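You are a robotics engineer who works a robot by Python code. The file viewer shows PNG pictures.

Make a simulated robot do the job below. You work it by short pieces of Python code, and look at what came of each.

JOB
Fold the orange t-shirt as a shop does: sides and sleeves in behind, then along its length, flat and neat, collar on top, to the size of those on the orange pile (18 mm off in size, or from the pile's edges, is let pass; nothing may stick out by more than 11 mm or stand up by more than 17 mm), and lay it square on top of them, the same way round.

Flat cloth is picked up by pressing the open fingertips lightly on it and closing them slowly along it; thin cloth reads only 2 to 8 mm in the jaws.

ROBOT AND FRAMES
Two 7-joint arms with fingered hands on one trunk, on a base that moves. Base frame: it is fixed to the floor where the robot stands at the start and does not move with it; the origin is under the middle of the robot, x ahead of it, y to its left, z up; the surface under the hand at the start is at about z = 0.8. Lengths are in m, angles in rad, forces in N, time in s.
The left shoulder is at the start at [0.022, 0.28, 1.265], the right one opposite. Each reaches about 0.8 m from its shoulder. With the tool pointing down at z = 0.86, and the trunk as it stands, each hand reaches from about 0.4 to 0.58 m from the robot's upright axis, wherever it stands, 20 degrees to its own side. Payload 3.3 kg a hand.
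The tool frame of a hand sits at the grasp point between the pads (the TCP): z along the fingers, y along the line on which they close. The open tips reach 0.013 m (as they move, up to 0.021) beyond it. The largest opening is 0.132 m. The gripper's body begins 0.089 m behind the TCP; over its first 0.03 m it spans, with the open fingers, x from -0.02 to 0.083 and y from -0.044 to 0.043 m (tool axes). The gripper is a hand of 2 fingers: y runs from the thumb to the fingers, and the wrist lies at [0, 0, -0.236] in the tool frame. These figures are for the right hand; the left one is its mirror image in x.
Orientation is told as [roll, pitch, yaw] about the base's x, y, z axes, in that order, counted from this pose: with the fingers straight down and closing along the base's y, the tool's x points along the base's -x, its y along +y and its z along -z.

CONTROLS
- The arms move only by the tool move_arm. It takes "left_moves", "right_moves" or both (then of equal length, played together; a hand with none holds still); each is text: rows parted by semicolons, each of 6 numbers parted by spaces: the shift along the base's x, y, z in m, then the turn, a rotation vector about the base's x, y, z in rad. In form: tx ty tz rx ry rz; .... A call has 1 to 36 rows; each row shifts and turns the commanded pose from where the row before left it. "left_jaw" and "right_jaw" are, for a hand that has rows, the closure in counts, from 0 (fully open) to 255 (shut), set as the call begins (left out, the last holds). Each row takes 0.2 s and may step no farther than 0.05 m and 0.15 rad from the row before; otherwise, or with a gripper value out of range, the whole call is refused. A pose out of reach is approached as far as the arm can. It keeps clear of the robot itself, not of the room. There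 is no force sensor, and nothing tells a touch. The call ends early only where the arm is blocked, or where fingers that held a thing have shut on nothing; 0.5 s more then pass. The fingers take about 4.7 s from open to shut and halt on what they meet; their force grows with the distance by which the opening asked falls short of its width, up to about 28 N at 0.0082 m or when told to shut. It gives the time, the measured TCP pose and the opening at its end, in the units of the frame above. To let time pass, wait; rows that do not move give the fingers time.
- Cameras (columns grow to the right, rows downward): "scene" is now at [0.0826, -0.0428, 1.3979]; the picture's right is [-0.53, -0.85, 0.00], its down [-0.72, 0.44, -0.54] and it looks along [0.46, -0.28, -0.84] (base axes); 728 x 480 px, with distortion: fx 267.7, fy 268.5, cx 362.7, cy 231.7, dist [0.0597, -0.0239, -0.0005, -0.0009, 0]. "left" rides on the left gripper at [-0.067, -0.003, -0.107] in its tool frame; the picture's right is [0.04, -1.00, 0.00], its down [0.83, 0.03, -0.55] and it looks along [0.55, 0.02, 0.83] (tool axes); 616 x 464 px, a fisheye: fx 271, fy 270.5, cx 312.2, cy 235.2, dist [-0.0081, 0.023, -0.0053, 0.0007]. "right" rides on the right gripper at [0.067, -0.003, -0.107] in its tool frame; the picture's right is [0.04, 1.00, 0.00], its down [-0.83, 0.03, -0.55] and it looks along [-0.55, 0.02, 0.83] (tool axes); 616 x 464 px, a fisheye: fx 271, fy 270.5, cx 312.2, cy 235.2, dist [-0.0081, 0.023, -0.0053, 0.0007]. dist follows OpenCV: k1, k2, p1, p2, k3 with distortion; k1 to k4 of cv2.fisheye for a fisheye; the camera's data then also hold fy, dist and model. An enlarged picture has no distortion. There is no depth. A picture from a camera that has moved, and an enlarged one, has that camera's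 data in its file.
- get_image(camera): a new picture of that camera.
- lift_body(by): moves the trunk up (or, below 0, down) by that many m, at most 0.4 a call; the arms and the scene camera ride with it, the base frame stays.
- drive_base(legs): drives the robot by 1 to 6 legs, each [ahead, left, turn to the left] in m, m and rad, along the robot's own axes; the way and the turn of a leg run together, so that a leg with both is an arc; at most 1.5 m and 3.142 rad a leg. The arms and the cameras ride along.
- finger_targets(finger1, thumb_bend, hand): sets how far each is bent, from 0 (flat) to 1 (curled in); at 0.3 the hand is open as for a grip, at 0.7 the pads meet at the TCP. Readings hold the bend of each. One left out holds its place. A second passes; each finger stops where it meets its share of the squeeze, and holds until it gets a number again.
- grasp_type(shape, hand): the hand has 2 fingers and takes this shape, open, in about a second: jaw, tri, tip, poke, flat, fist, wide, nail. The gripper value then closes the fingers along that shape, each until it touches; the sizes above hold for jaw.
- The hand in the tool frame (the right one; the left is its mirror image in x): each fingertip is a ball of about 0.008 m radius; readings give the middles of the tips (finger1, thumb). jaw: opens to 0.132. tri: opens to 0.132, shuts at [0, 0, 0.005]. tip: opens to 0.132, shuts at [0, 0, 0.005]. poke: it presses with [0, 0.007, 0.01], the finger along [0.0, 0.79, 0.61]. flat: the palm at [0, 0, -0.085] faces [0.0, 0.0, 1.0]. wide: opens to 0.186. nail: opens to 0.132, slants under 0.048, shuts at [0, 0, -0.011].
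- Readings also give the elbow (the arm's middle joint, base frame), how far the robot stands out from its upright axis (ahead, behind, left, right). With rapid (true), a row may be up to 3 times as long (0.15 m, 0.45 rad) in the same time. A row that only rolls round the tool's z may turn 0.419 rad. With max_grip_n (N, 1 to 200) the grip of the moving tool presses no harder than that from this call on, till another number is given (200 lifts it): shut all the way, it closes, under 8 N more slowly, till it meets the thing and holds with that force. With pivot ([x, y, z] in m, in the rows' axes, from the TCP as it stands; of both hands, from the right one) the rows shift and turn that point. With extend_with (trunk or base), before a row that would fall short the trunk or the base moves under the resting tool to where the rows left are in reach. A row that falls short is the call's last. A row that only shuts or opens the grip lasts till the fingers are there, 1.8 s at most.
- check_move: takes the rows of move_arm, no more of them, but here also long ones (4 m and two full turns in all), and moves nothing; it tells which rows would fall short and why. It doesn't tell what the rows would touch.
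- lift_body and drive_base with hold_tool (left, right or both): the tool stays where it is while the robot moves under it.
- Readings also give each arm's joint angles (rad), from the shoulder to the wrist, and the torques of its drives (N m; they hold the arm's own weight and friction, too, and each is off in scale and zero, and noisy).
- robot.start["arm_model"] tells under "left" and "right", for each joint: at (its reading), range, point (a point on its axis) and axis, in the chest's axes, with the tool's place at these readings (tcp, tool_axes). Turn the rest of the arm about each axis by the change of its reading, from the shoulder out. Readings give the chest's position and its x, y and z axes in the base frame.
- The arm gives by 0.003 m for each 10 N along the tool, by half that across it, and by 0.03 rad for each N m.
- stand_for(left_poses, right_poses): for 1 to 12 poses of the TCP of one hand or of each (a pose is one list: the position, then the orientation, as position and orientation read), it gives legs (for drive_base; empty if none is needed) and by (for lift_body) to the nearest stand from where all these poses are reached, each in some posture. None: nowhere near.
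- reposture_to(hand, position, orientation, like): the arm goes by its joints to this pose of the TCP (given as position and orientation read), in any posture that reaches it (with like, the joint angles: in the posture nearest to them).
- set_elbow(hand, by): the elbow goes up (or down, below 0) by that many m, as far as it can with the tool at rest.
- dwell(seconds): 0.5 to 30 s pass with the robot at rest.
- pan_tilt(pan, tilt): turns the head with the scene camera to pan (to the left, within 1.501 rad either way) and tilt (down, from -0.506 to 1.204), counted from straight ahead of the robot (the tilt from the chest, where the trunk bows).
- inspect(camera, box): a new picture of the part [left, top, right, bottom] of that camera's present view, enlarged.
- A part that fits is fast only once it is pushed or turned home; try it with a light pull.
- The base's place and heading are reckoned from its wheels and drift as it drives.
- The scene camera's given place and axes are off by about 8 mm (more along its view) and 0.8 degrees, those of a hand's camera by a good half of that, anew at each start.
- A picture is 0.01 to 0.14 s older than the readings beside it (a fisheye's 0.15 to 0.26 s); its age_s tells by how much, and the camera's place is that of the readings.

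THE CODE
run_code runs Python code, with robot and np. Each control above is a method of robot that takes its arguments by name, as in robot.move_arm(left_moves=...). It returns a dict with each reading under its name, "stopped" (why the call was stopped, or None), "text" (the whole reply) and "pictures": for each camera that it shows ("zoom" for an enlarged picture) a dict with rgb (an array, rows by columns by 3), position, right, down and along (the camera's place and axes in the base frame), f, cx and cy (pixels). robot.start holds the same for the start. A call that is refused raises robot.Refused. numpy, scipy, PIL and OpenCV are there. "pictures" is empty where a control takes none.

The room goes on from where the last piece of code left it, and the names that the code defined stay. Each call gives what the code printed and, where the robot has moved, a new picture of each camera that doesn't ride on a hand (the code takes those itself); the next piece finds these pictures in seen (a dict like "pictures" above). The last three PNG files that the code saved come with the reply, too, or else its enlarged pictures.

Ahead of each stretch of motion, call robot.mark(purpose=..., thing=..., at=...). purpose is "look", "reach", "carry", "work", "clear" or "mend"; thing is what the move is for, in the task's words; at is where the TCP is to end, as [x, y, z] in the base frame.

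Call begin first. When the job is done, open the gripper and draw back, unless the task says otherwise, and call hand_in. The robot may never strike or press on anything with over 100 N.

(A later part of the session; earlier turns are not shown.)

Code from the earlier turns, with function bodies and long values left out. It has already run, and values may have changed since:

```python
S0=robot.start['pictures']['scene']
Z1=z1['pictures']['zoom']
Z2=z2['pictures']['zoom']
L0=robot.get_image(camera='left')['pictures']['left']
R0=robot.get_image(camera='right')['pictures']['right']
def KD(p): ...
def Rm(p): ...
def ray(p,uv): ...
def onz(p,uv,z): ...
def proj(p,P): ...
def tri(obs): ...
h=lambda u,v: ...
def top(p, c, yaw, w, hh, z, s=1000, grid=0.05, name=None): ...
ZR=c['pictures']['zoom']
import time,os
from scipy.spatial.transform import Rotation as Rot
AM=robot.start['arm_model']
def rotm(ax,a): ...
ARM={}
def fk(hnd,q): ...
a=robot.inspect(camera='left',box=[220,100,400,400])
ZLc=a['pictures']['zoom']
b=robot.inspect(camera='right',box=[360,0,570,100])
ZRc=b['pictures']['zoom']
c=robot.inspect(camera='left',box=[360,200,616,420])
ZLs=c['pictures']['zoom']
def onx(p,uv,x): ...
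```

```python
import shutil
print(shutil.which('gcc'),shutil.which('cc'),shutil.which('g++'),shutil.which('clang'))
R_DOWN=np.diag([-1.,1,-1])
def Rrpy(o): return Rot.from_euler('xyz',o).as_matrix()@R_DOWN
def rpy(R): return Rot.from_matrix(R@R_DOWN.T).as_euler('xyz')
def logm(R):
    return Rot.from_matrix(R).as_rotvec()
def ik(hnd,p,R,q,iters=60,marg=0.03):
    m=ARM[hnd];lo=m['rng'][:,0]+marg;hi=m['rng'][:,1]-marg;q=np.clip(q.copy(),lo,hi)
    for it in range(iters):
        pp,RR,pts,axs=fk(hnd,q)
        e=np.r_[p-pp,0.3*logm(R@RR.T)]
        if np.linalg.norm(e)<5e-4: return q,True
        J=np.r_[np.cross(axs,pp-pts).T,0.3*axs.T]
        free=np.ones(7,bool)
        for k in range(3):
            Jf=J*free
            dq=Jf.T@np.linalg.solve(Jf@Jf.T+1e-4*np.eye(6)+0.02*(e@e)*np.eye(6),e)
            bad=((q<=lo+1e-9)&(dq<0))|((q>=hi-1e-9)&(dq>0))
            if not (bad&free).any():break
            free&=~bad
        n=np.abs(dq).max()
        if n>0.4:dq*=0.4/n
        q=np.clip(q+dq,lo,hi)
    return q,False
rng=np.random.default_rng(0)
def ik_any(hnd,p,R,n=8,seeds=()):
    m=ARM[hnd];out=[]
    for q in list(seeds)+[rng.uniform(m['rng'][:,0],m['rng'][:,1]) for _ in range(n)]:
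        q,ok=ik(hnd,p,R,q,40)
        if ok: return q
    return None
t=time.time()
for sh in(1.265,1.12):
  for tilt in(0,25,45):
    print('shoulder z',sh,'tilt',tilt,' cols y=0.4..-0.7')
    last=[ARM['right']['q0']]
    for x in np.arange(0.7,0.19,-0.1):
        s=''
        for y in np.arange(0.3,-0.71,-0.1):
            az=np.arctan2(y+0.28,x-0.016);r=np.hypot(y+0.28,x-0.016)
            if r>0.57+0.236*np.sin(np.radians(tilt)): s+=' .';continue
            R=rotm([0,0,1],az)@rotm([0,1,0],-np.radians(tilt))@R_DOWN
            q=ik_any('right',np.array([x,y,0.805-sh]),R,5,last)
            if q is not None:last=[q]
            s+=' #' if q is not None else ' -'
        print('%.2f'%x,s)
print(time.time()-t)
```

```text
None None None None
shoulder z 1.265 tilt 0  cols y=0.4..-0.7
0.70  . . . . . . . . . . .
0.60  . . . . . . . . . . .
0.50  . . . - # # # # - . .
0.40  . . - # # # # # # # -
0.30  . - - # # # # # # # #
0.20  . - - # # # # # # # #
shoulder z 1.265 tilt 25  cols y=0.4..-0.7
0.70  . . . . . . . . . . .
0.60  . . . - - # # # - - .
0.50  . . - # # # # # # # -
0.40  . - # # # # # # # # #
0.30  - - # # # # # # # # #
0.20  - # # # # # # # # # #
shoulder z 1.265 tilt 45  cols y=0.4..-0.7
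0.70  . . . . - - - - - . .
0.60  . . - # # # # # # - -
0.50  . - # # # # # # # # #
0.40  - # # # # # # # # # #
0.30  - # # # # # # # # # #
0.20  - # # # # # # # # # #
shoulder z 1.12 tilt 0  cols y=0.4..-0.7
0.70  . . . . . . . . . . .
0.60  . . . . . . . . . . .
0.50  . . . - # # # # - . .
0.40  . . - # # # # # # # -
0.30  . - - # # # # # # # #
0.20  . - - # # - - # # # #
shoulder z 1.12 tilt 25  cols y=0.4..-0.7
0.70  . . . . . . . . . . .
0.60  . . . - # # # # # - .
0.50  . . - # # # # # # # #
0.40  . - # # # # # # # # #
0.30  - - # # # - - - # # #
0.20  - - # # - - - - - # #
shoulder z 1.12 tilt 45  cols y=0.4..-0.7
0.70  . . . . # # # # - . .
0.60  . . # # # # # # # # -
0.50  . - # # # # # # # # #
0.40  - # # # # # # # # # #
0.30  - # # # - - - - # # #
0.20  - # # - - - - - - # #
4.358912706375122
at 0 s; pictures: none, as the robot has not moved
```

```python
c=robot.inspect(camera='left',box=[575,170,616,270]);ZLp=c['pictures']['zoom']
b=robot.inspect(camera='scene',box=[522,138,645,230]);Z2b=b['pictures']['zoom']
print('big bubble',tri([(Z2,(305,213)),(ZR,(150,373))]))
print('small bubble',tri([(Z2,(294,254)),(ZR,(183,337))]))
print('mid bubble',tri([(Z2,(391,260)),(ZR,(47,252))]))
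print('neck L',tri([(Z2,(221,83)),(ZR,(196,559))]))
print('neck R',tri([(Z2,(381,99)),(ZR,(3,447))]))
print('top far L corner',tri([(Z2,(169,95)),(ZR,(256,571))]))
print('top near L corner',tri([(Z2,(238,333)),(ZR,(289,295))]))
print('bot far L corner',tri([(Z2,(140,135)),(ZR,(303,567))]))
print('bot near L corner',tri([(Z2,(192,368)),(ZR,(356,343))]))
```

```text
big bubble (array([ 0.2368, -0.7963,  0.8511]), [0.0033, 0.0033])
small bubble (array([ 0.2181, -0.7593,  0.8511]), [0.0033, 0.0033])
mid bubble (array([ 0.1835, -0.8194,  0.8437]), [0.0021, 0.0021])
neck L (array([ 0.3629, -0.9011,  0.8215]), [0.0027, 0.0027])
neck R (array([ 0.2832, -0.9647,  0.8361]), [0.0018, 0.0018])
top far L corner (array([ 0.3677, -0.8347,  0.8359]), [0.004, 0.004])
top near L corner (array([ 0.196 , -0.6777,  0.8497]), [0.0029, 0.0029])
bot far L corner (array([ 0.3692, -0.8314,  0.7987]), [0.0051, 0.0051])
bot near L corner (array([ 0.2037, -0.6846,  0.8005]), [0.0037, 0.0037])
at 0 s; pictures: 018_zoom.png, 019_zoom.png
```

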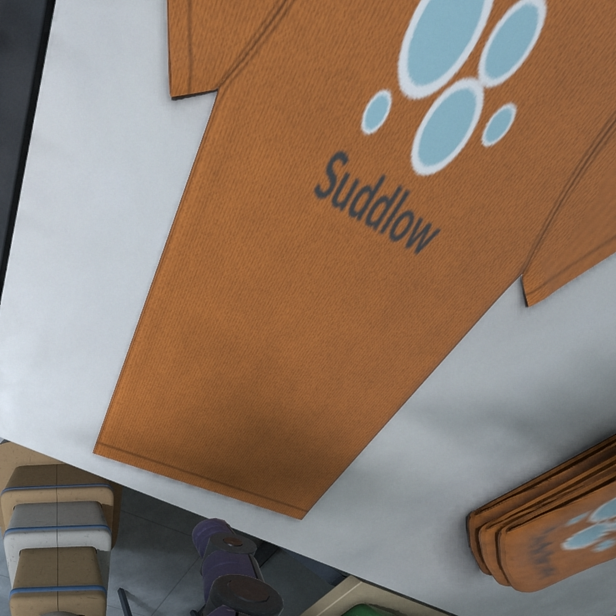

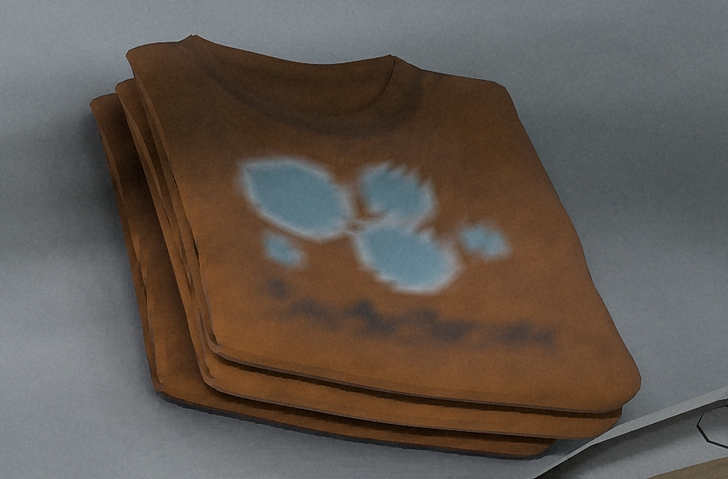

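```python
ZS=robot.inspect(camera='scene',box=[400,90,510,170])['pictures']['zoom']
ZS2=robot.inspect(camera='scene',box=[170,170,320,275])['pictures']['zoom']
ZRs=robot.inspect(camera='right',box=[170,10,530,330])['pictures']['zoom']
```

```text
at 0 s; pictures: 020_zoom.png, 021_zoom.png, 022_zoom.png
```

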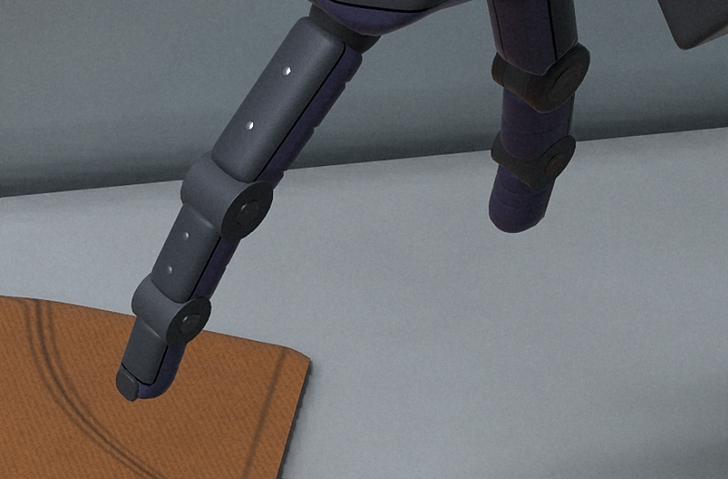

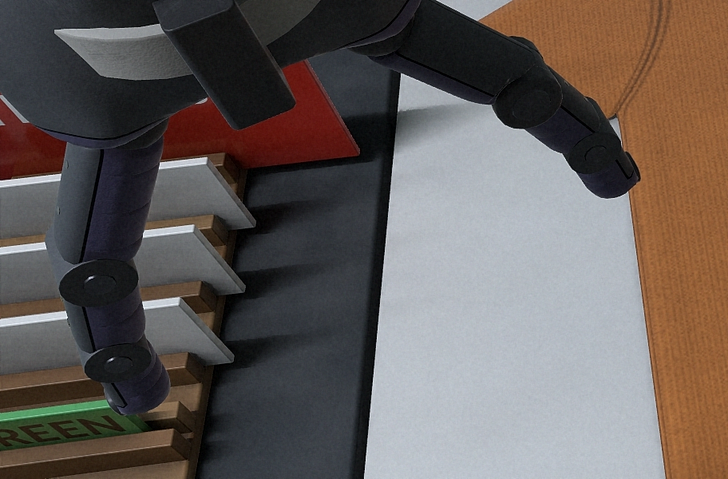

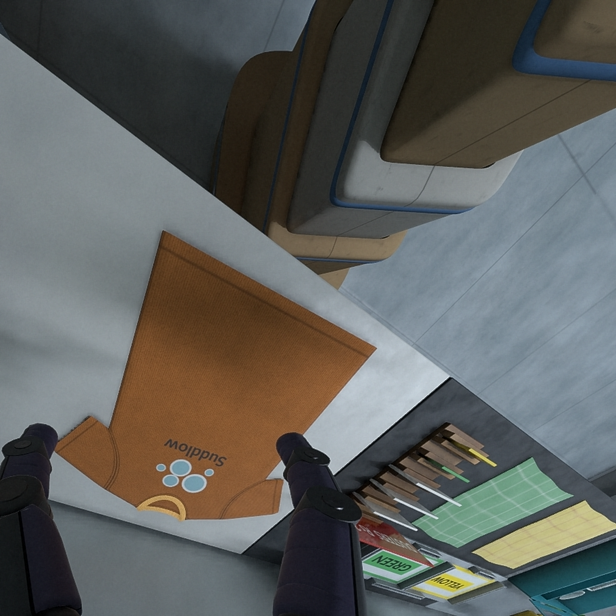

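```python
from scipy.optimize import least_squares
CAL={'scene':np.zeros(6),'left':np.zeros(6),'right':np.zeros(6)}
def cor(p,cam,c=None,base=None):
    # correction given in the axes of the physical camera (base= picture with the camera's own axes)
    c=CAL[cam] if c is None else c
    B=Rm(base if base is not None else p)
    dR=Rot.from_rotvec(c[:3]@B).as_matrix()
    q=dict(p);q['position']=np.array(p['position'])+c[3:]@B
    for k in('right','down','along'):q[k]=dR@np.array(p[k])
    return q
BASE={'scene':S0,'left':L0,'right':R0}
pts={
'hemL':('s',[('scene',Z1,(232,434)),('left',L0,h(692,266)),('right',ZRs,(376.5,349)),('left',ZLp,(93,453)),('right',ZRc,(256,523))]),
'hemR':('s',[('scene',Z1,(593,359)),('left',ZLp,(302,519)),('right',ZRs,(163,231))]),
'pitR':('s',[('scene',Z1,(497,153)),('left',ZLp,(521,275)),('right',R0,h(484,412))]),
'pitL':('s',[('scene',ZS2,(617,116)),('left',ZLp,(218,91)),('right',R0,h(866,538))]),
'cuffRlo':('s',[('scene',Z1,(531,156)),('left',ZLp,(528,306)),('right',R0,h(441,385))]),
'cuffLlo':('s',[('left',ZLp,(171,99)),('right',R0,h(899,538))]),
'b1':('s',[('scene',Z1,(314,140)),('right',R0,h(697,553))]),
'b2':('s',[('scene',Z1,(306.5,166.5)),('right',R0,h(735,525)),('left',ZLp,(376.5,112))]),
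'b3':('s',[('scene',Z1,(385,139)),('right',R0,h(612,513)),('left',ZLp,(499,125))]),
'b4':('s',[('scene',Z1,(356,151.5)),('right',R0,h(663,514)),('left',ZLp,(447.5,127))]),
'tc':('t',[('scene',S0,h(486,630)),('left',ZLc,(165,37)),('right',ZRc,(366,567))]),
'tc2':('t',[('scene',S0,h(515,274)),('right',R0,h(803,708))]),
'pb':('f',[('scene',Z2,(305,213)),('right',ZR,(150,373))]),
'ps':('f',[('scene',Z2,(294,254)),('right',ZR,(183,337))]),
'pm':('f',[('scene',Z2,(391,260)),('right',ZR,(47,252)),('left',ZLp,(586,537))]),
'c1':('f',[('left',ZLc,(307,171)),('right',ZRc,(196,356))]),
'c2':('f',[('left',ZLc,(309,254)),('right',ZRc,(342,249))]),
'c3':('f',[('left',ZLc,(309,330)),('right',ZRc,(598,112))]),
}
st=robot.start
def tips(r,hnd):
    return np.array(r[hnd+'_position'])+np.array(r[hnd+'_fingertips'])@Rrpy(r[hnd+'_orientation']).T
tr,tl=tips(st,'right'),tips(st,'left')
print(proj(ZS,tr),proj(ZS2,tl),proj(R0,tr)*2+.5,proj(L0,tl)*2+.5)
known=[('scene',ZS,(146,376),tr[0]),('scene',ZS,(516,209),tr[1]),('scene',ZS2,(140,387),tl[0]),('scene',ZS2,(611,171),tl[1]),
('right',R0,h(915,455),tr[0]),('right',R0,h(338,434),tr[1]),('left',L0,h(357,447),tl[0]),('left',L0,h(908,427),tl[1])]
names=list(pts);X0=np.array([tri([(p,uv) for c,p,uv in pts[n][1]])[0] for n in names])
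def res(x):
    C=dict(zip(('scene','left','right'),x[:18].reshape(3,6)));zt=x[18];X=x[19:].reshape(-1,3);r=[]
    for c,s in(('scene',1),('left',.55),('right',.55)): r+=list(C[c][:3]/(0.009*s))+list(C[c][3:]/(0.006*s))
    def e(c,p,uv,P,sg):
        q=cor(p,c,C[c],BASE[c]);d=ray(q,uv)[0];v=P-q['position'];return list(np.cross(d,v/np.linalg.norm(v))/sg)
    for n,P in zip(names,X):
        for c,p,uv in pts[n][1]: r+=e(c,p,uv,P,0.002)
        if pts[n][0]=='s': r.append((P[2]-zt-0.003)/0.0015)
        if pts[n][0]=='t': r.append((P[2]-zt)/0.001)
    for c,p,uv,P in known: r+=e(c,p,uv,P,0.004 if c=='scene' else 0.01)
    return np.array(r)
sol=least_squares(res,np.r_[np.zeros(18),0.8,X0.ravel()],loss='soft_l1')
print(sol.cost,sol.x[:18].reshape(3,6),sol.x[18],np.sqrt(np.linalg.inv(sol.jac.T@sol.jac)[18,18]))
for n,P in zip(names,sol.x[19:].reshape(-1,3)):print(n,P)
for c,v in zip(('scene','left','right'),sol.x[:18].reshape(3,6)):CAL[c]=v
```

```text
[[118.2174 381.5163]
 [479.0197 218.5427]] [[137.9131 384.7912]
 [600.6803 173.7291]] [[901.7443 455.8765]
 [345.3747 436.2404]] [[348.0621 452.9091]
 [912.6553 431.7526]]
11.573063257248863 [[ 0.     -0.0043 -0.004  -0.0042 -0.0009  0.0096]
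 [-0.0005  0.005   0.003  -0.0018  0.0014 -0.0021]
 [ 0.0007  0.0032  0.0013 -0.0016  0.      0.0039]] 0.802102322536667 0.0022407789025882673
hemL [ 0.33   -0.0632  0.805 ]
hemR [ 0.2121 -0.4062  0.8049]
pitR [ 0.4857 -0.5012  0.8051]
pitL [ 0.6046 -0.1558  0.8051]
cuffRlo [ 0.462  -0.5336  0.8048]
cuffLlo [ 0.6031 -0.1186  0.8056]
b1 [ 0.6236 -0.3206  0.8051]
b2 [ 0.5897 -0.2906  0.8052]
b3 [ 0.5796 -0.3991  0.8048]
b4 [ 0.5797 -0.3556  0.805 ]
tc [0.3673 0.0919 0.8022]
tc2 [ 0.9118 -0.135   0.8022]
pb [ 0.243  -0.7726  0.8624]
ps [ 0.225  -0.7401  0.8603]
pm [ 0.1914 -0.7968  0.854 ]
c1 [0.1303 0.0004 0.4803]
c2 [ 0.094  -0.0016  0.6709]
c3 [ 0.0947 -0.0021  0.8194]
at 0 s; pictures: none, as the robot has not moved
```

```python
print(res(sol.x)[-24:].reshape(-1,3))
cs=lambda p:cor(p,'scene',base=S0)
cr=lambda p:cor(p,'right',base=R0)
cl=lambda p:cor(p,'left',base=L0)
SY=np.arctan2(-(0.33-0.2121),(0.4062-0.0632));print(np.degrees(SY))
hemC=np.array([0.27105,-0.2347]);es=np.array([np.cos(SY),np.sin(SY)]);el=np.array([-es[1],es[0]])
top(cr(R0),hemC+0.25*es,SY,0.66,0.6,0.805,s=1600,name='t1.png')
top(cs(Z1),hemC+0.25*es,SY,0.66,0.6,0.805,s=1600,name='t2.png')
for nm,obs in (('topfarL',[(cs(Z2),(169,95)),(cr(ZR),(256,571))]),('topnearL',[(cs(Z2),(238,333)),(cr(ZR),(289,295))]),('botfarL',[(cs(Z2),(140,135)),(cr(ZR),(303,567))]),('botnearL',[(cs(Z2),(192,368)),(cr(ZR),(356,343))]),('neckL',[(cs(Z2),(221,83)),(cr(ZR),(196,559))]),('neckR',[(cs(Z2),(381,99)),(cr(ZR),(3,447))])):print(nm,tri(obs))
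top(cs(Z2b),(0.225,-0.81),np.radians(-40),0.34,0.34,0.852,s=2500,name='t3.png')
```

```text
[[-0.1053  0.0803 -0.1546]
 [ 0.2664  0.1545  0.0167]
 [ 0.1561 -0.0512  0.1105]
 [-0.0326  0.4217 -0.0929]
 [-0.4354 -0.0804 -0.3146]
 [ 0.4983 -0.2673  0.4604]
 [ 0.4512  0.197  -0.1293]
 [-0.4965 -0.1375  0.3709]]
-18.969474112628063
topfarL (array([ 0.365 , -0.7971,  0.8567]), [0.0001, 0.0001])
topnearL (array([ 0.2033, -0.6656,  0.855 ]), [0.001, 0.001])
botfarL (array([ 0.3684, -0.8016,  0.8156]), [0.0007, 0.0007])
botnearL (array([ 0.2106, -0.6733,  0.8059]), [0.0005, 0.0005])
neckL (array([ 0.3592, -0.8531,  0.8471]), [0.0005, 0.0005])
neckR (array([ 0.2862, -0.9196,  0.8562]), [0.0003, 0.0003])
at 0 s; pictures: t1.png, t2.png, t3.png
```

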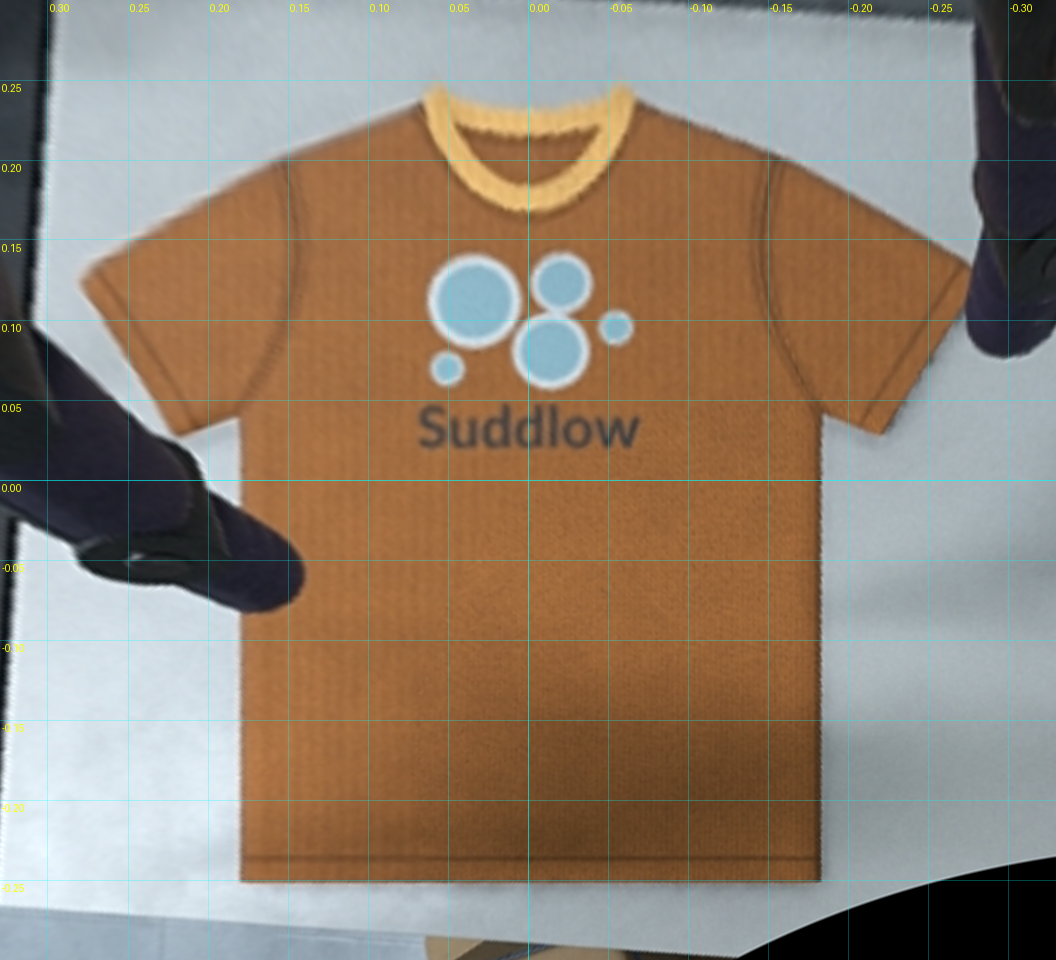

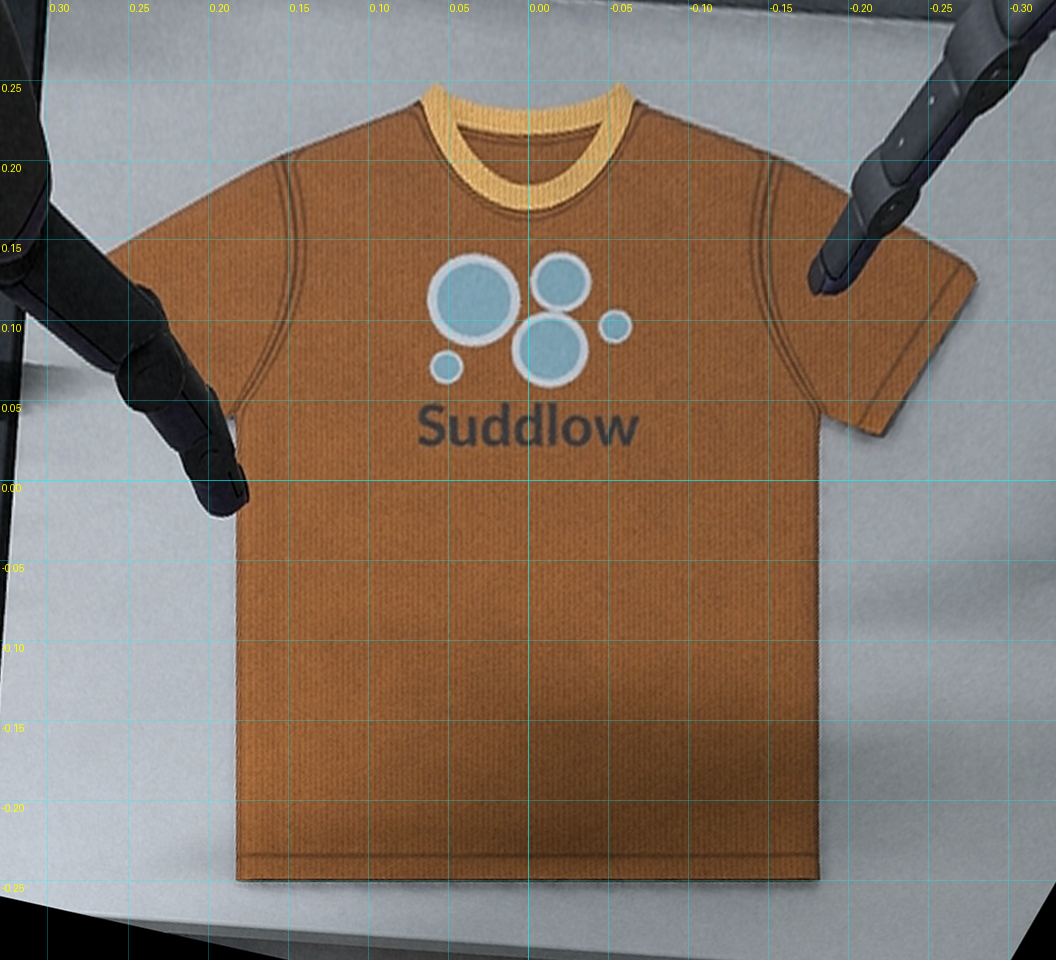

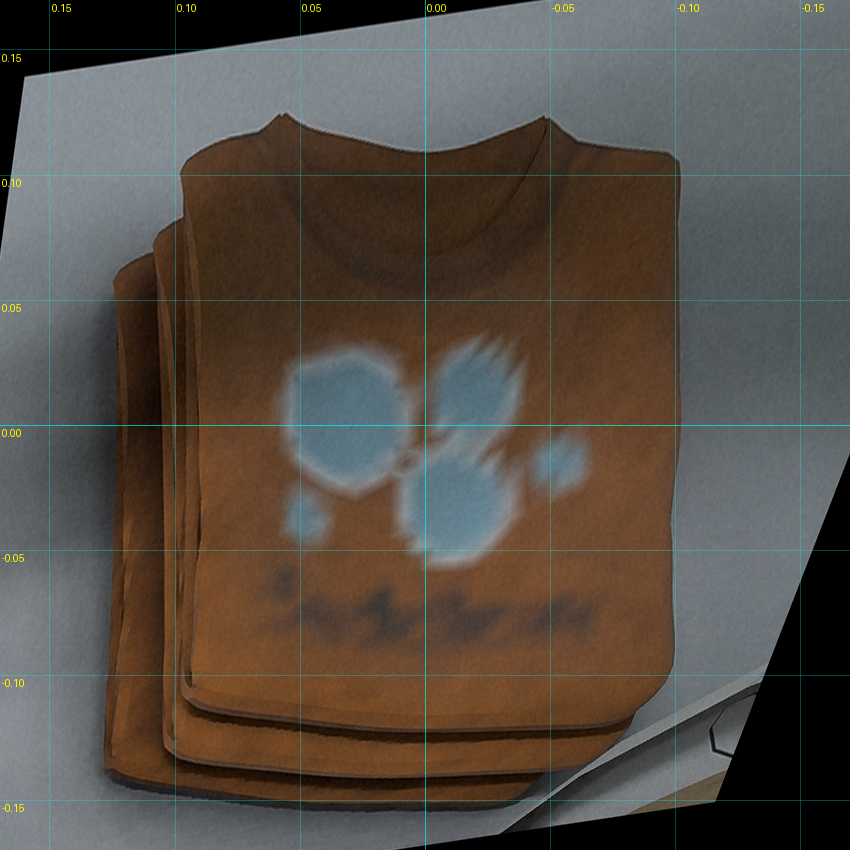

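```python
def rowto(r,hnd,p,R):
    d=np.array(p)-np.array(r[hnd+'_position']);w=logm(R@Rrpy(r[hnd+'_orientation']).T)
    return ' '.join('%.4f'%v for v in np.r_[d,w])
for (x,y,tl,az) in [(0.27,-0.08,0,-35),(0.27,-0.08,20,-35),(0.30,-0.05,0,-35),(0.30,0.0,0,-35),(0.35,-0.05,0,-35),(0.27,0.2,0,-90),(0.33,0.2,0,-90),(0.5,0.2,0,-90)]:
    R=rotm([0,0,1],np.radians(az))@rotm([0,1,0],-np.radians(tl))@R_DOWN
    r=robot.check_move(left_moves=rowto(st,'left',[x,y,0.815],R))
    print((x,y,tl,az),r['text'].split('\n')[0][:400])
print(r.keys())
```

```text
(0.27, -0.08, 0, -35) left hand would fall short: row 1 (row 1: the arm would meet the robot's body; short by 0.197 m and 0.419 rad; no clear posture reaches the last pose from here; it does with the base 0.0 m ahead and -0.1 to the left; it does with the tool turned by [-0.209, 0.157, 0.0] rad about the base axes; with extend_with the robot looks for a place from which the rows are in reach)
(0.27, -0.08, 20, -35) left hand would fall short: row 1 (row 1: the arm would meet the robot's body; short by 0.129 m and 0.314 rad; no clear posture reaches the last pose from here; it does with the base 0.1 m ahead and 0.0 to the left; it does with the tool turned by [-0.209, 0.14, -0.087] rad about the base axes; with extend_with the robot looks for a place from which the rows are in reach)
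(0.3, -0.05, 0, -35) left hand would fall short: row 1 (row 1: the arm would meet the robot's body; short by 0.134 m and 0.314 rad; the last pose is in reach with the trunk moved by -0.3 m; with extend_with the robot looks for a place from which the rows are in reach)
(0.3, 0.0, 0, -35) every row is in reach
(0.35, -0.05, 0, -35) left hand would fall short: row 1 (row 1: the arm would meet the robot's body; short by 0.165 m and 0.367 rad; the last pose is in reach with the trunk moved by -0.4 m; with extend_with the robot looks for a place from which the rows are in reach)
(0.27, 0.2, 0, -90) every row is in reach
(0.33, 0.2, 0, -90) left hand would fall short: row 1 (row 1: joint 3, 7 at its end (1 is at the shoulder); short by 0.02 m and 0.087 rad; another posture of the arm reaches the last pose; with extend_with the robot looks for a place from which the rows are in reach)
(0.5, 0.2, 0, -90) left hand would fall short: row 1 (row 1: joint 3, 7 at its end (1 is at the shoulder); short by 0.076 m and 0.314 rad; another posture of the arm reaches the last pose; with extend_with the robot looks for a place from which the rows are in reach)
dict_keys(['stopped', 'text', 'left hand would fall short', 'left fingertips at the last pose, as now bent (base frame)', 'pictures'])
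at 0 s; pictures: scene
```

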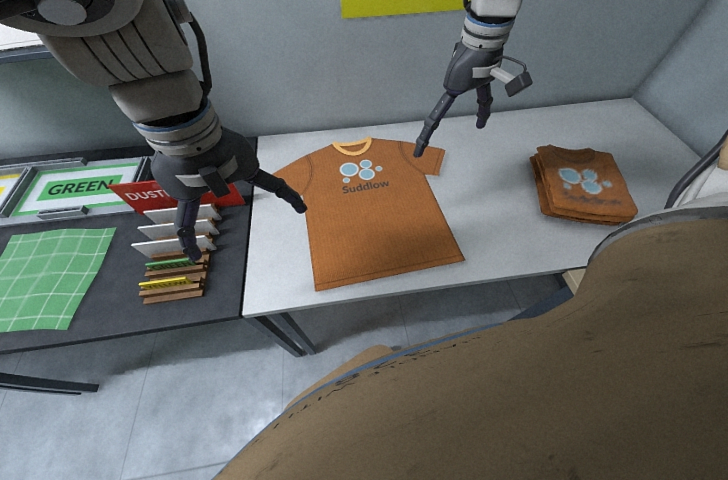

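```python
import re
def cat(hnd,p,R,r0=None):
    r0=r0 or st
    r=robot.check_move(**{hnd+'_moves':rowto(r0,hnd,p,R)});t=r['text']
    if 'every row' in t:return '  OK '
    if 'another posture' in t:return '  po '
    m=re.search(r'trunk moved by (-?[\d.]+)',t)
    if m:return '%5.2f'%float(m.group(1))
    return '  -- '
t=time.time()
for tl in(0,20):
  print('tilt',tl,' y=0.1,0.05,0,-0.03,-0.06')
  for x in(0.36,0.32,0.28,0.25,0.22):
    R=rotm([0,0,1],np.radians(-40))@rotm([0,1,0],-np.radians(tl))@R_DOWN
    print(x,''.join(cat('left',[x,y,0.815],R) for y in(0.1,0.05,0,-0.03,-0.06)))
print(time.time()-t)
```

```text
tilt 0  y=0.1,0.05,0,-0.03,-0.06
0.36   OK   OK   OK -0.15-0.50
0.32   OK   OK   OK -0.10-0.35
0.28   OK   OK   OK -0.05-0.35
0.25   OK   OK   OK -0.10  -- 
0.22   OK   OK   OK -0.25  -- 
tilt 20  y=0.1,0.05,0,-0.03,-0.06
0.36   OK   OK   OK   OK   OK 
0.32   OK   OK   OK   OK   OK 
0.28   OK   OK   OK   OK   OK 
0.25   OK   OK   OK   OK   po 
0.22   OK   OK   OK   po   po 
12.59344220161438
at 0 s; pictures: scene
```

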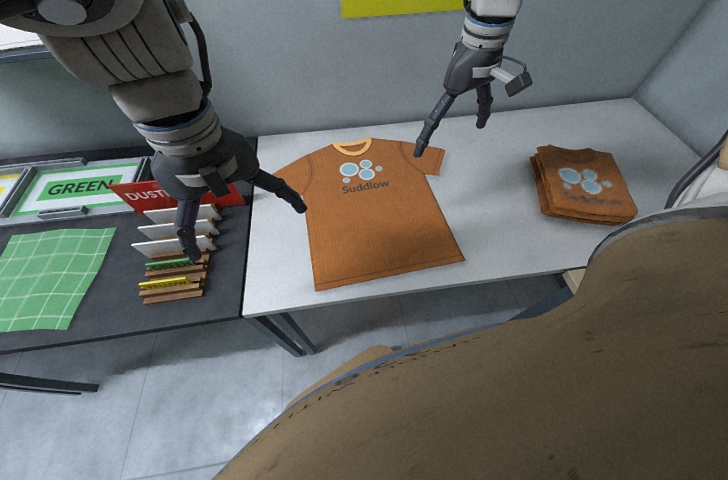

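```python
D=np.radians
Rz=lambda a:rotm([0,0,1],a);Ry=lambda a:rotm([0,1,0],a);Rx=lambda a:rotm([1,0,0],a)
def Rtool(yaw,tilt=0,az=0):
    # yaw about the vertical, then lean so that the fingers point toward azimuth az by tilt (degrees)
    ax=np.array([np.sin(D(az)),-np.cos(D(az)),0])
    return rotm(ax,D(tilt))@Rz(D(yaw))@R_DOWN
def sols(hnd,p,R,sh,n=30):
    m=ARM[hnd];out=[]
    for _ in range(n):
        q,ok=ik(hnd,np.array(p)-[0.0,0,sh],R,rng.uniform(m['rng'][:,0],m['rng'][:,1]),60)
        if ok:
            mg=np.minimum(q-m['rng'][:,0],m['rng'][:,1]-q).min();el=fk(hnd,q)[2][3]+[0,0,sh]
            out.append((mg,q,el))
    out.sort(key=lambda o:-o[0]);return out
def show(nm,hnd,p,R,sh,k=3):
    o=sols(hnd,p,R,sh);print(nm,hnd,len(o))
    for mg,q,el in o[:k]:print('   %.2f'%mg,np.round(q,2),np.round(el,2))
show('pinch','right',[0.622,-0.29,0.815],Rtool(139,27,-41),1.14)
show('pinch','left',[0.30,-0.01,0.815],Rtool(139,8,-41),1.14)
for hnd,s in(('left',1),('right',-1)):
    show('hang',hnd,[0.36,s*0.215,1.22],Rtool(90,0,0),1.34)
    show('hang t35',hnd,[0.36,s*0.215,1.22],Rtool(90,35,0),1.265)
    show('lay',hnd,[0.52,s*0.215,0.82],Rtool(90,0,0),1.2)
    show('B2',hnd,[0.33,s*0.215,0.82],Rtool(90,0,0),1.2)
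```

```text
pinch right 21
   0.28 [ 1.09 -0.13 -0.28  0.53  0.71 -1.28  1.84] [ 0.28 -0.23  1.03]
   0.24 [ 1.14 -0.17 -0.19  0.43  0.8  -1.18  1.73] [ 0.29 -0.22  1.05]
   0.23 [ 1.15 -0.17 -0.17  0.41  0.81 -1.16  1.72] [ 0.29 -0.22  1.05]
pinch left 4
   0.14 [ 1.64 -0.15 -1.74  1.7  -1.32 -0.08  1.14] [0.3  0.21 1.16]
   0.10 [ 1.6  -0.15 -1.71  1.7  -1.37 -0.11  1.12] [0.3  0.21 1.15]
   0.09 [ 2.05 -0.31 -2.2   1.8  -0.7   0.15  1.38] [0.26 0.17 1.25]
hang left 2
   0.18 [ 2.39  0.4  -2.05  1.81 -1.28  0.7  -0.24] [0.21 0.37 1.54]
   0.03 [ 2.3   0.43 -1.91  1.79 -1.43  0.64 -0.28] [0.23 0.38 1.52]
hang t35 left 4
   0.06 [ 2.56  0.57 -1.69  2.36 -1.41  0.28  0.21] [0.16 0.42 1.48]
   0.05 [ 2.55  0.57 -1.68  2.36 -1.41  0.29  0.21] [0.16 0.42 1.48]
   0.05 [ 2.55  0.57 -1.68  2.36 -1.42  0.28  0.21] [0.16 0.42 1.48]
lay left 22
   0.21 [ 1.   -0.19 -0.19  0.6   0.91 -1.65  2.5 ] [0.27 0.22 1.07]
   0.14 [ 1.16 -0.26  0.06  0.32  1.08 -1.39  2.28] [0.29 0.21 1.11]
   0.14 [ 1.25  0.01 -0.31  0.17 -1.09 -1.24 -1.98] [0.3  0.28 1.14]
B2 left 1
   0.40 [ 1.73  0.42 -2.16  1.94 -1.03 -0.04 -0.11] [0.29 0.38 1.23]
hang right 5
   0.05 [ 2.31  0.44 -1.93  1.8  -1.41  0.64 -0.29] [ 0.22 -0.38  1.52]
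   0.05 [ 2.31  0.44 -1.93  1.8  -1.42  0.64 -0.29] [ 0.22 -0.38  1.52]
   0.04 [ 2.3   0.45 -1.91  1.79 -1.43  0.64 -0.29] [ 0.23 -0.38  1.52]
hang t35 right 1
   0.15 [ 2.76  0.55 -1.97  2.37 -1.17  0.29  0.21] [ 0.12 -0.41  1.51]
lay right 21
   0.38 [ 1.03 -0.02  0.03  0.56 -0.95 -1.61 -2.19] [ 0.28 -0.27  1.08]
   0.29 [ 0.93 -0.06  0.07  0.75 -0.69 -1.72 -2.45] [ 0.27 -0.26  1.05]
   0.25 [ 1.19  0.02 -0.2   0.28 -1.09 -1.35 -2.01] [ 0.3  -0.28  1.12]
B2 right 4
   0.24 [ 1.59  0.51 -1.94  1.92 -1.22 -0.1  -0.18] [ 0.28 -0.4   1.2 ]
   0.23 [ 1.83  0.36 -2.34  1.96 -0.86  0.   -0.08] [ 0.29 -0.36  1.26]
   0.10 [ 1.47  0.53 -1.76  1.9  -1.37 -0.16 -0.21] [ 0.28 -0.4   1.17]
at 0 s; pictures: none, as the robot has not moved
```

```python
def best(hnd,p,R,sh,q,n=25):
    # climb the joint margin within the posture family of q
    m=ARM[hnd];P=np.array(p)-[0,0,sh];q,ok=ik(hnd,P,R,np.array(q,float),100,0.0)
    if not ok:return q,-1
    mg=lambda q:np.minimum(q-m['rng'][:,0],m['rng'][:,1]-q)
    sc=lambda q:-np.sum(np.exp(-8*mg(q)))
    step=0.15
    for it in range(n):
        pp,RR,pts,axs=fk(hnd,q);J=np.r_[np.cross(axs,pp-pts).T,axs.T];nv=np.linalg.svd(J)[2][-1]
        c=[]
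        for s in(1,-1):
            q2,ok=ik(hnd,P,R,q+s*step*nv,20,0.0)
            if ok:c.append((sc(q2),q2))
        c.sort(key=lambda z:-z[0])
        if c and c[0][0]>sc(q):q=c[0][1]
        else:
            step/=2
            if step<0.02:break
    return q,mg(q).min()
QU=np.array([1.7,0.3,-2.2,1.4,-0.9,0.3,-0.1])
def sb(nm,hnd,p,R,sh,q=QU):
    q,mg=best(hnd,p,R,sh,q);print(nm,hnd,'%.2f'%mg,np.round(q,2),np.round(fk(hnd,q)[2][3]+[0,0,sh],2));return q
for sh in(1.10,1.14,1.18):
    for tl in(20,27,33): sb('pinch %.2f %d'%(sh,tl),'right',[0.622,-0.29,0.815],Rtool(139,tl,-41),sh)
    sb('pinch','left',[0.30,-0.01,0.815],Rtool(139,8,-41),sh)
for sh in(1.14,1.265,1.34):
  for (x,z,tl) in((0.36,1.21,20),(0.45,1.05,10),(0.52,0.82,0),(0.5,0.82,0),(0.33,0.82,0),(0.33,0.82,30),(0.52,0.99,0),(0.52,0.99,25)):
    sb('%.2f x%.2f z%.2f t%d'%(sh,x,z,tl),'left',[x,0.215,z],Rtool(90,tl,0),sh)
```

```text
pinch 1.10 20 right -1.00 [ 1.7  -0.04 -2.57  0.53 -0.96  0.58 -1.6 ] [ 0.31 -0.25  1.12]
pinch 1.10 27 right -1.00 [ 1.61 -0.13 -2.57  0.34 -1.05  0.47 -1.7 ] [ 0.3  -0.23  1.09]
pinch 1.10 33 right 0.31 [ 1.61 -0.06 -2.19  0.44 -1.16  0.02 -1.82] [ 0.31 -0.24  1.1 ]
pinch left 0.22 [ 1.95 -0.18 -1.91  1.79 -1.05  0.15  1.27] [0.28 0.2  1.2 ]
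pinch 1.14 20 right -1.00 [ 1.65 -0.02 -2.57  0.58 -0.88  0.51 -1.53] [ 0.31 -0.26  1.14]
pinch 1.14 27 right -1.00 [ 1.58 -0.09 -2.57  0.45 -0.95  0.4  -1.59] [ 0.3  -0.24  1.12]
pinch 1.14 33 right 0.21 [ 1.51 -0.12 -2.36  0.33 -1.06  0.14 -1.76] [ 0.3  -0.22  1.1 ]
pinch left 0.21 [ 1.81 -0.19 -1.93  1.75 -1.08  0.03  1.22] [0.29 0.2  1.2 ]
pinch 1.18 20 right -1.00 [ 1.45 -0.11 -2.57  0.23 -0.92  0.58 -1.67] [ 0.3  -0.23  1.12]
pinch 1.18 27 right -1.00 [ 1.37 -0.17 -2.57  0.09 -0.97  0.46 -1.73] [ 0.29 -0.21  1.1 ]
pinch 1.18 33 right -1.00 [ 1.43 -0.14 -2.57  0.33 -0.93  0.25 -1.59] [ 0.3  -0.22  1.12]
pinch left 0.21 [ 1.65 -0.19 -1.94  1.68 -1.12 -0.08  1.15] [0.3  0.2  1.19]
1.14 x0.36 z1.21 t20 left 0.04 [ 2.92  0.29 -2.17  1.63 -1.32  0.93 -0.42] [0.09 0.34 1.42]
1.14 x0.45 z1.05 t10 left 0.31 [ 2.44  0.25 -2.26  1.51 -1.13  0.7  -0.39] [0.21 0.33 1.35]
1.14 x0.52 z0.82 t0 left 0.20 [ 1.68 -0.04 -2.36  0.6  -1.15  0.7  -0.82] [0.31 0.25 1.15]
1.14 x0.50 z0.82 t0 left 0.32 [ 1.75  0.09 -2.24  0.91 -1.14  0.53 -0.69] [0.31 0.29 1.17]
1.14 x0.33 z0.82 t0 left 0.41 [ 1.92  0.44 -2.15  2.04 -1.06  0.1  -0.04] [0.28 0.39 1.22]
1.14 x0.33 z0.82 t30 left 0.03 [ 1.92  0.17 -2.33  2.49 -1.17 -0.71  0.66] [0.29 0.31 1.22]
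1.14 x0.52 z0.99 t0 left -1.00 [ 2.11 -0.06 -2.57  0.81 -1.13  1.09 -0.72] [0.28 0.25 1.27]
1.14 x0.52 z0.99 t25 left 0.40 [ 2.22  0.34 -2.15  1.58 -1.07  0.2  -0.34] [0.25 0.36 1.3 ]
1.26 x0.36 z1.21 t20 left 0.27 [ 2.69  0.48 -2.04  2.1  -1.16  0.55 -0.01] [0.14 0.4  1.5 ]
1.26 x0.45 z1.05 t10 left 0.39 [ 2.14  0.35 -2.17  1.67 -1.08  0.33 -0.28] [0.26 0.36 1.41]
1.26 x0.52 z0.82 t0 left -1.00 [ 1.41 -0.09 -2.57  0.47 -0.79  0.73 -0.6 ] [0.3  0.24 1.2 ]
1.26 x0.50 z0.82 t0 left 0.19 [ 1.39 -0.07 -2.38  0.46 -0.97  0.58 -0.78] [0.3  0.24 1.19]
1.26 x0.33 z0.82 t0 left 0.43 [ 1.49  0.43 -2.1   1.77 -1.04 -0.17 -0.25] [0.29 0.38 1.23]
1.26 x0.33 z0.82 t30 left 0.36 [ 1.3   0.45 -2.13  2.11 -1.11 -1.06  0.04] [0.28 0.39 1.18]
1.26 x0.52 z0.99 t0 left 0.19 [ 1.79 -0.03 -2.38  0.66 -1.2   0.77 -0.82] [0.3  0.25 1.31]
1.26 x0.52 z0.99 t25 left 0.44 [ 1.87  0.39 -2.07  1.59 -1.03 -0.14 -0.38] [0.29 0.37 1.34]
1.34 x0.36 z1.21 t20 left 0.26 [ 2.54  0.49 -2.09  2.26 -1.07  0.3   0.13] [0.18 0.4  1.55]
1.34 x0.45 z1.05 t10 left 0.40 [ 1.93  0.37 -2.14  1.65 -1.06  0.13 -0.3 ] [0.28 0.37 1.43]
1.34 x0.52 z0.82 t0 left -1.00 [ 1.32 -0.03 -2.57  0.6  -0.58  0.57 -0.45] [0.29 0.26 1.25]
1.34 x0.50 z0.82 t0 left -1.00 [ 1.3  -0.04 -2.57  0.58 -0.62  0.57 -0.48] [0.29 0.26 1.24]
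1.34 x0.33 z0.82 t0 left 0.49 [ 1.24  0.39 -2.03  1.51 -0.97 -0.27 -0.46] [0.28 0.37 1.24]
1.34 x0.33 z0.82 t30 left 0.64 [ 0.41  0.7  -1.38  1.87 -0.03 -1.17 -1.69] [0.12 0.45 1.12]
1.34 x0.52 z0.99 t0 left 0.18 [ 1.6  -0.06 -2.38  0.54 -1.11  0.7  -0.82] [0.31 0.25 1.33]
1.34 x0.52 z0.99 t25 left 0.49 [ 1.63  0.4  -2.    1.49 -0.97 -0.3  -0.49] [0.29 0.37 1.35]
at 0 s; pictures: none, as the robot has not moved
```

```python
ZT=0.802
E=np.r_[onz(cs(S0),[h(486,630),h(800,584),h(1170,532)],ZT),onz(cr(ZR),[(388,0),(615,175)],ZT),onz(cl(ZLs),[(352,80),(537,152)],ZT),onz(cl(ZLc),[(165,37),(555,190)],ZT)][:,:2]
u_,s_,vt=np.linalg.svd(E-E.mean(0));n=vt[1]*np.sign(vt[1][0]);TY=np.arctan2(n[1],n[0]);print(np.degrees(TY),E@n)
ea=np.array([np.cos(TY),np.sin(TY)]);eb=np.array([-ea[1],ea[0]])
toT=lambda P:np.array(P)[...,:2]@np.array([ea,eb]).T
frT=lambda a,b:a*ea+b*eb
print('legs',toT(onz(cs(S0),[h(600,710),h(632,705)],0.0)),toT(onz(cl(ZLc),[(424,330)],0.0)))
print('side top',toT(onz(cl(ZLs),[(352,80),(281,133)],0.77)),toT(onz(cs(S0),[h(1127,545),h(1150,590)],0.77)))
O_s=hemC+0.25*es
shp=lambda u,v:O_s+u*es+v*el
print(toT(shp(0.197,0.101)),toT(shp(-0.232,0.101)),np.degrees(SY-TY))
psi=D(48)+TY;Rb=frT(0.145,-0.19)
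inR=lambda P:rotm([0,0,1],-psi)[:2,:2]@(P-Rb)
pf,pn=inR(shp(0.197,0.101)),inR(shp(-0.232,0.101));az=np.degrees(SY-psi);print(pf,pn,az)
for sh in(1.165,1.19,1.215):
    for tl in(15,20,25): sb('pinch %.2f %d'%(sh,tl),'right',[*pf,0.815],Rtool(180+az,tl,az),sh)
    sb('pinch','left',[*pn,0.815],Rtool(180+az,18,az),sh)
    sb('hang','left',[0.27,0.215,1.21],Rtool(90,0,0),sh)
a=robot.inspect(camera='scene',box=[490,255,600,330]);ZSl=a['pictures']['zoom']
a=robot.inspect(camera='scene',box=[230,295,340,370]);ZSl2=a['pictures']['zoom']
```

```text
-23.18186755398129 [0.3009 0.3007 0.3035 0.3024 0.3026 0.2994 0.3004 0.3013 0.3016]
legs [[0.3449 0.2625]
 [0.3442 0.1877]] [[-0.4429 -0.5659]]
side top [[ 0.2922 -0.5335]
 [ 0.1171 -0.5247]] [[ 0.3055 -0.5301]
 [ 0.249  -0.5252]]
[0.7799 0.0245] [ 0.3521 -0.007 ] 4.212393441353228
[ 0.5843 -0.3283] [ 0.2746 -0.0314] -43.78760655864678
pinch 1.17 15 right -1.00 [ 1.51 -0.   -2.57  0.3  -0.98  0.64 -1.73] [ 0.3  -0.26  1.13]
pinch 1.17 20 right 0.29 [ 1.53  0.05 -2.27  0.42 -1.09  0.28 -1.83] [ 0.31 -0.27  1.14]
pinch 1.17 25 right 0.35 [ 1.55  0.15 -2.09  0.64 -1.12 -0.03 -1.79] [ 0.31 -0.3   1.15]
pinch left 0.20 [ 1.66 -0.21 -1.91  1.9  -1.13 -0.33  1.31] [0.29 0.2  1.18]
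hang left 0.00 [ 2.97  0.24 -2.24  1.69 -1.44  1.29 -0.55] [0.08 0.33 1.45]
pinch 1.19 15 right -1.00 [ 1.52  0.05 -2.57  0.47 -0.87  0.56 -1.61] [ 0.31 -0.28  1.15]
pinch 1.19 20 right 0.14 [ 1.48  0.02 -2.43  0.4  -0.98  0.38 -1.72] [ 0.3  -0.27  1.14]
pinch 1.19 25 right 0.38 [ 1.47  0.11 -2.07  0.53 -1.08 -0.04 -1.84] [ 0.31 -0.29  1.15]
pinch left 0.20 [ 1.56 -0.2  -1.93  1.85 -1.13 -0.4   1.25] [0.3  0.2  1.18]
hang left 0.05 [ 2.92  0.33 -2.16  1.82 -1.33  1.19 -0.35] [0.09 0.36 1.46]
pinch 1.22 15 right -1.00 [ 1.46  0.04 -2.57  0.41 -0.83  0.56 -1.6 ] [ 0.3  -0.27  1.16]
pinch 1.22 20 right -1.00 [ 1.4  -0.02 -2.57  0.3  -0.88  0.48 -1.64] [ 0.3  -0.26  1.14]
pinch 1.22 25 right 0.37 [ 1.4   0.05 -2.18  0.4  -1.01  0.06 -1.83] [ 0.3  -0.27  1.15]
pinch left 0.22 [ 1.45 -0.18 -1.93  1.79 -1.14 -0.47  1.16] [0.29 0.2  1.17]
hang left 0.12 [ 2.85  0.4  -2.09  1.92 -1.29  1.1  -0.21] [0.11 0.37 1.48]
at 0 s; pictures: 083_zoom.png, 084_zoom.png
```

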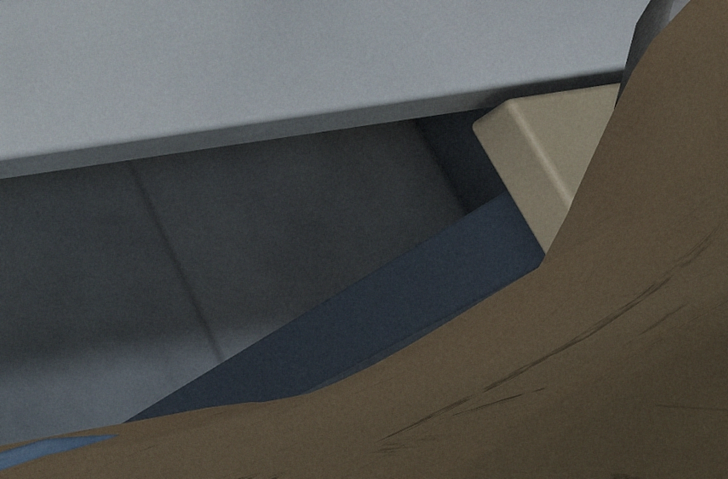

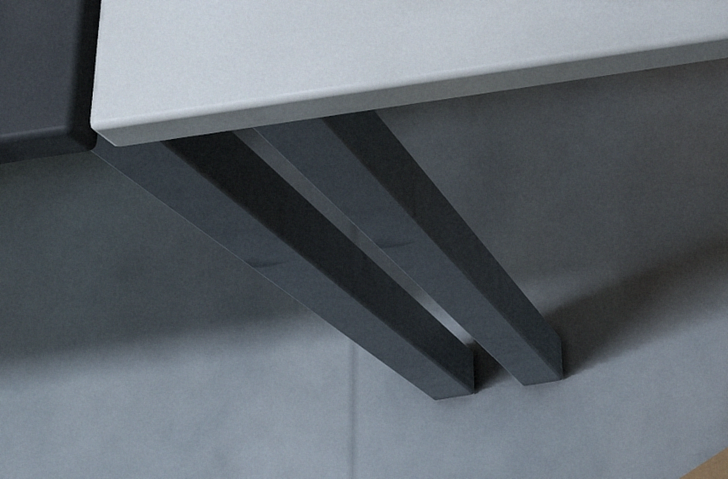

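```python
def onb(p,uv,b):
    d=ray(p,uv);o=np.array(p['position']);t=(b-o[:2]@eb)/(d[:,:2]@eb);P=o+d*t[:,None];return np.c_[toT(P),P[:,2]]
print(onb(cs(ZSl),[(500,193),(125,420),(541,266),(300,395)],-0.55))
from scipy.interpolate import PchipInterpolator
from scipy.spatial.transform import Slerp
LAST=dict(st)
CMD={hd:(np.array(st[hd+'_position']),Rrpy(st[hd+'_orientation'])) for hd in('left','right')}
def sync(r,hands=('left','right')):
    for hd in hands: CMD[hd]=(np.array(r[hd+'_position']),Rrpy(r[hd+'_orientation']))
def path(hd,wps,n,ts=None,ease=True):
    P=np.array([CMD[hd][0]]+[w[0] for w in wps],float);Rs=[CMD[hd][1]]
    for w in wps:Rs.append(w[1] if w[1] is not None else Rs[-1])
    ts=np.linspace(0,1,len(P)) if ts is None else np.r_[0,ts]/ts[-1]
    s=np.arange(1,n+1)/n
    if ease:s=0.55*s+0.45*(3*s**2-2*s**3)
    s=np.clip(s,0,1)
    pp=PchipInterpolator(ts,P)(s) if len(P)>2 else P[0]+s[:,None]*(P[1]-P[0])
    RR=Slerp(ts,Rot.from_matrix(Rs))(s).as_matrix()
    return list(zip(pp,RR))
def rows(hd,poses):
    p,R=CMD[hd];out=[]
    for q,S in poses:
        out.append(' '.join('%.5f'%v for v in np.r_[q-p,logm(S@R.T)]));p,R=q,S
    return '; '.join(out)
def brief(r):
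    print('t',r['clock'],'stopped',r['stopped'],'base',r.get('robot x, y, heading'),'chest',r.get('chest position'))
    for hd in('left','right'):
        e=np.array(r[hd+'_position'])-CMD[hd][0];w=logm(Rrpy(r[hd+'_orientation'])@CMD[hd][1].T)
        print(' ',hd,r[hd+'_position'],'T',toT(r[hd+'_position']),'err',e,'%.3f'%np.linalg.norm(w),'gap',r[hd+'_finger_gap'],'\n     q',r[hd+'_joint angles'],'tau',r[hd+'_joint torques'],'\n     tips',r[hd+'_fingertips'],r[hd+'_bend'])
    for k in r:
        if 'short' in k:print(k,r[k])
def chk(L=None,R=None):
    kw={}
    if L:kw['left_moves']=rows('left',L)
    if R:kw['right_moves']=rows('right',R)
    t=robot.check_move(**kw)['text'];print(t);return 'fall short' not in t
def go(L=None,R=None,lj=None,rj=None,quiet=False,**kw):
    global LAST
    if L:kw['left_moves']=rows('left',L)
    if R:kw['right_moves']=rows('right',R)
    if lj is not None:kw['left_jaw']=int(lj)
    if rj is not None:kw['right_jaw']=int(rj)
    r=robot.move_arm(**kw);LAST=r
    if L:CMD['left']=L[-1]
    if R:CMD['right']=R[-1]
    if not quiet or r['stopped']:brief(r)
    return r
RL0=Rtool(180+az,18,az);RR0=Rtool(180+az,25,az)
Lp=path('left',[(np.array([0.32,0.0,1.04]),Rtool(68,9,az)),(np.array([0.275,-0.01,0.99]),RL0)],22)
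chk(L=Lp)
qR=sb('pre','right',[0.55,-0.30,0.99],RR0,1.265)
for s in np.linspace(0,1,9):
    q=ARM['right']['q0']*(1-s)+qR*s;f=fk('right',q);print(f[0]+[0,0,1.264],f[2][3]+[0,0,1.264])
```

```text
[[ 0.283  -0.55    0.7331]
 [ 0.2824 -0.55    0.3943]
 [ 0.2528 -0.55    0.7325]
 [ 0.2522 -0.55    0.5537]]
every row is in reach
left fingertips at the last pose, as now bent (base frame): [[0.223, -0.063, 0.987], [0.326, 0.045, 0.987]]
pre right 0.28 [ 1.84  0.22 -2.22  1.16 -1.19  0.05 -1.43] [ 0.3  -0.32  1.33]
[ 0.3521 -0.393   1.0748] [ 0.1579 -0.4719  1.4317]
[ 0.3369 -0.4947  1.0718] [ 0.0854 -0.527   1.4016]
[ 0.3111 -0.5315  1.0166] [ 0.0427 -0.5604  1.3355]
[ 0.3089 -0.4961  0.9397] [ 0.0448 -0.5686  1.2573]
[ 0.331  -0.4115  0.8797] [ 0.0903 -0.5516  1.195 ]
[ 0.3609 -0.3201  0.852 ] [ 0.1622 -0.5123  1.1703]
[ 0.3973 -0.2637  0.8518] [ 0.2352 -0.4561  1.191 ]
[ 0.4585 -0.2615  0.8858] [ 0.2856 -0.3893  1.2497]
[ 0.55  -0.3    0.989] [ 0.2985 -0.3179  1.3285]
at 0 s; pictures: scene
```

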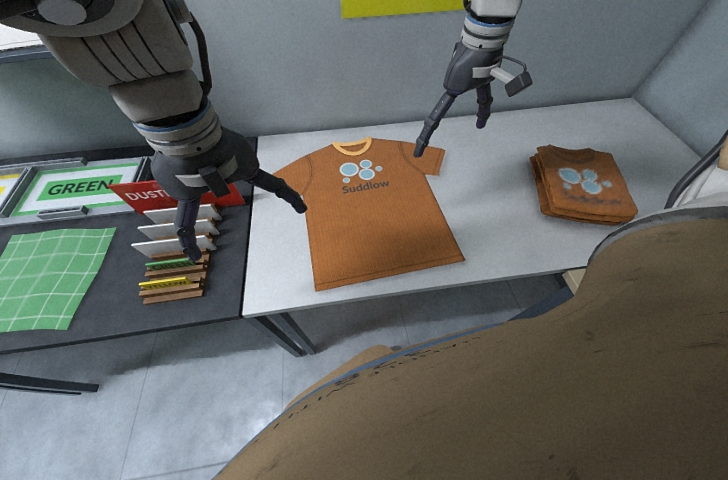

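```python
robot.mark(purpose='reach',thing='orange t-shirt (left fold line, at the shoulder)',at=[*map(float,shp(0.197,0.101)),0.815])
qR=sb('pre','right',[0.53,-0.31,1.03],RR0,1.265)
try:
    r=robot.reposture_to(hand='right',position=[0.53,-0.31,1.03],orientation=[float(v) for v in rpy(RR0)],like=[float(v) for v in qR]);LAST=r
    CMD['right']=(np.array([0.53,-0.31,1.03]),RR0);brief(r)
except robot.Refused as e:print('refused',e)
```

```text
pre right 0.27 [ 2.    0.27 -2.27  1.35 -1.2   0.1  -1.35] [ 0.28 -0.34  1.37]
t 5.3 stopped None base [-0.0008, 0.0004, -0.004] chest [0.0075, -0.0016, 1.2638]
  left [0.3466, -0.0166, 1.0786] T [0.3252 0.1212] err [-0.0001  0.0001 -0.0001] 0.003 gap 0.132 
     q [2.159, -0.255, -1.848, 1.379, -1.253, 0.625, -1.487] tau [12.46, 3.71, 5.26, -2.47, 0.0, 0.1, 0.04] 
     tips [[0.0002, 0.0743, 0.005], [-0.0004, -0.0756, 0.0053]] [0.3, 0.3]
  right [0.5297, -0.3099, 1.0295] T [ 0.6089 -0.0764] err [-0.0003  0.0001 -0.0005] 0.004 gap 0.132 
     q [2.018, 0.305, -2.208, 1.414, -1.255, 0.063, -1.33] tau [15.55, -0.61, 3.76, -2.09, -0.28, -0.38, 0.04] 
     tips [[0.0002, 0.0743, 0.0052], [0.0004, -0.0737, 0.0051]] [0.3, 0.3]
at 5 s; pictures: scene
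```

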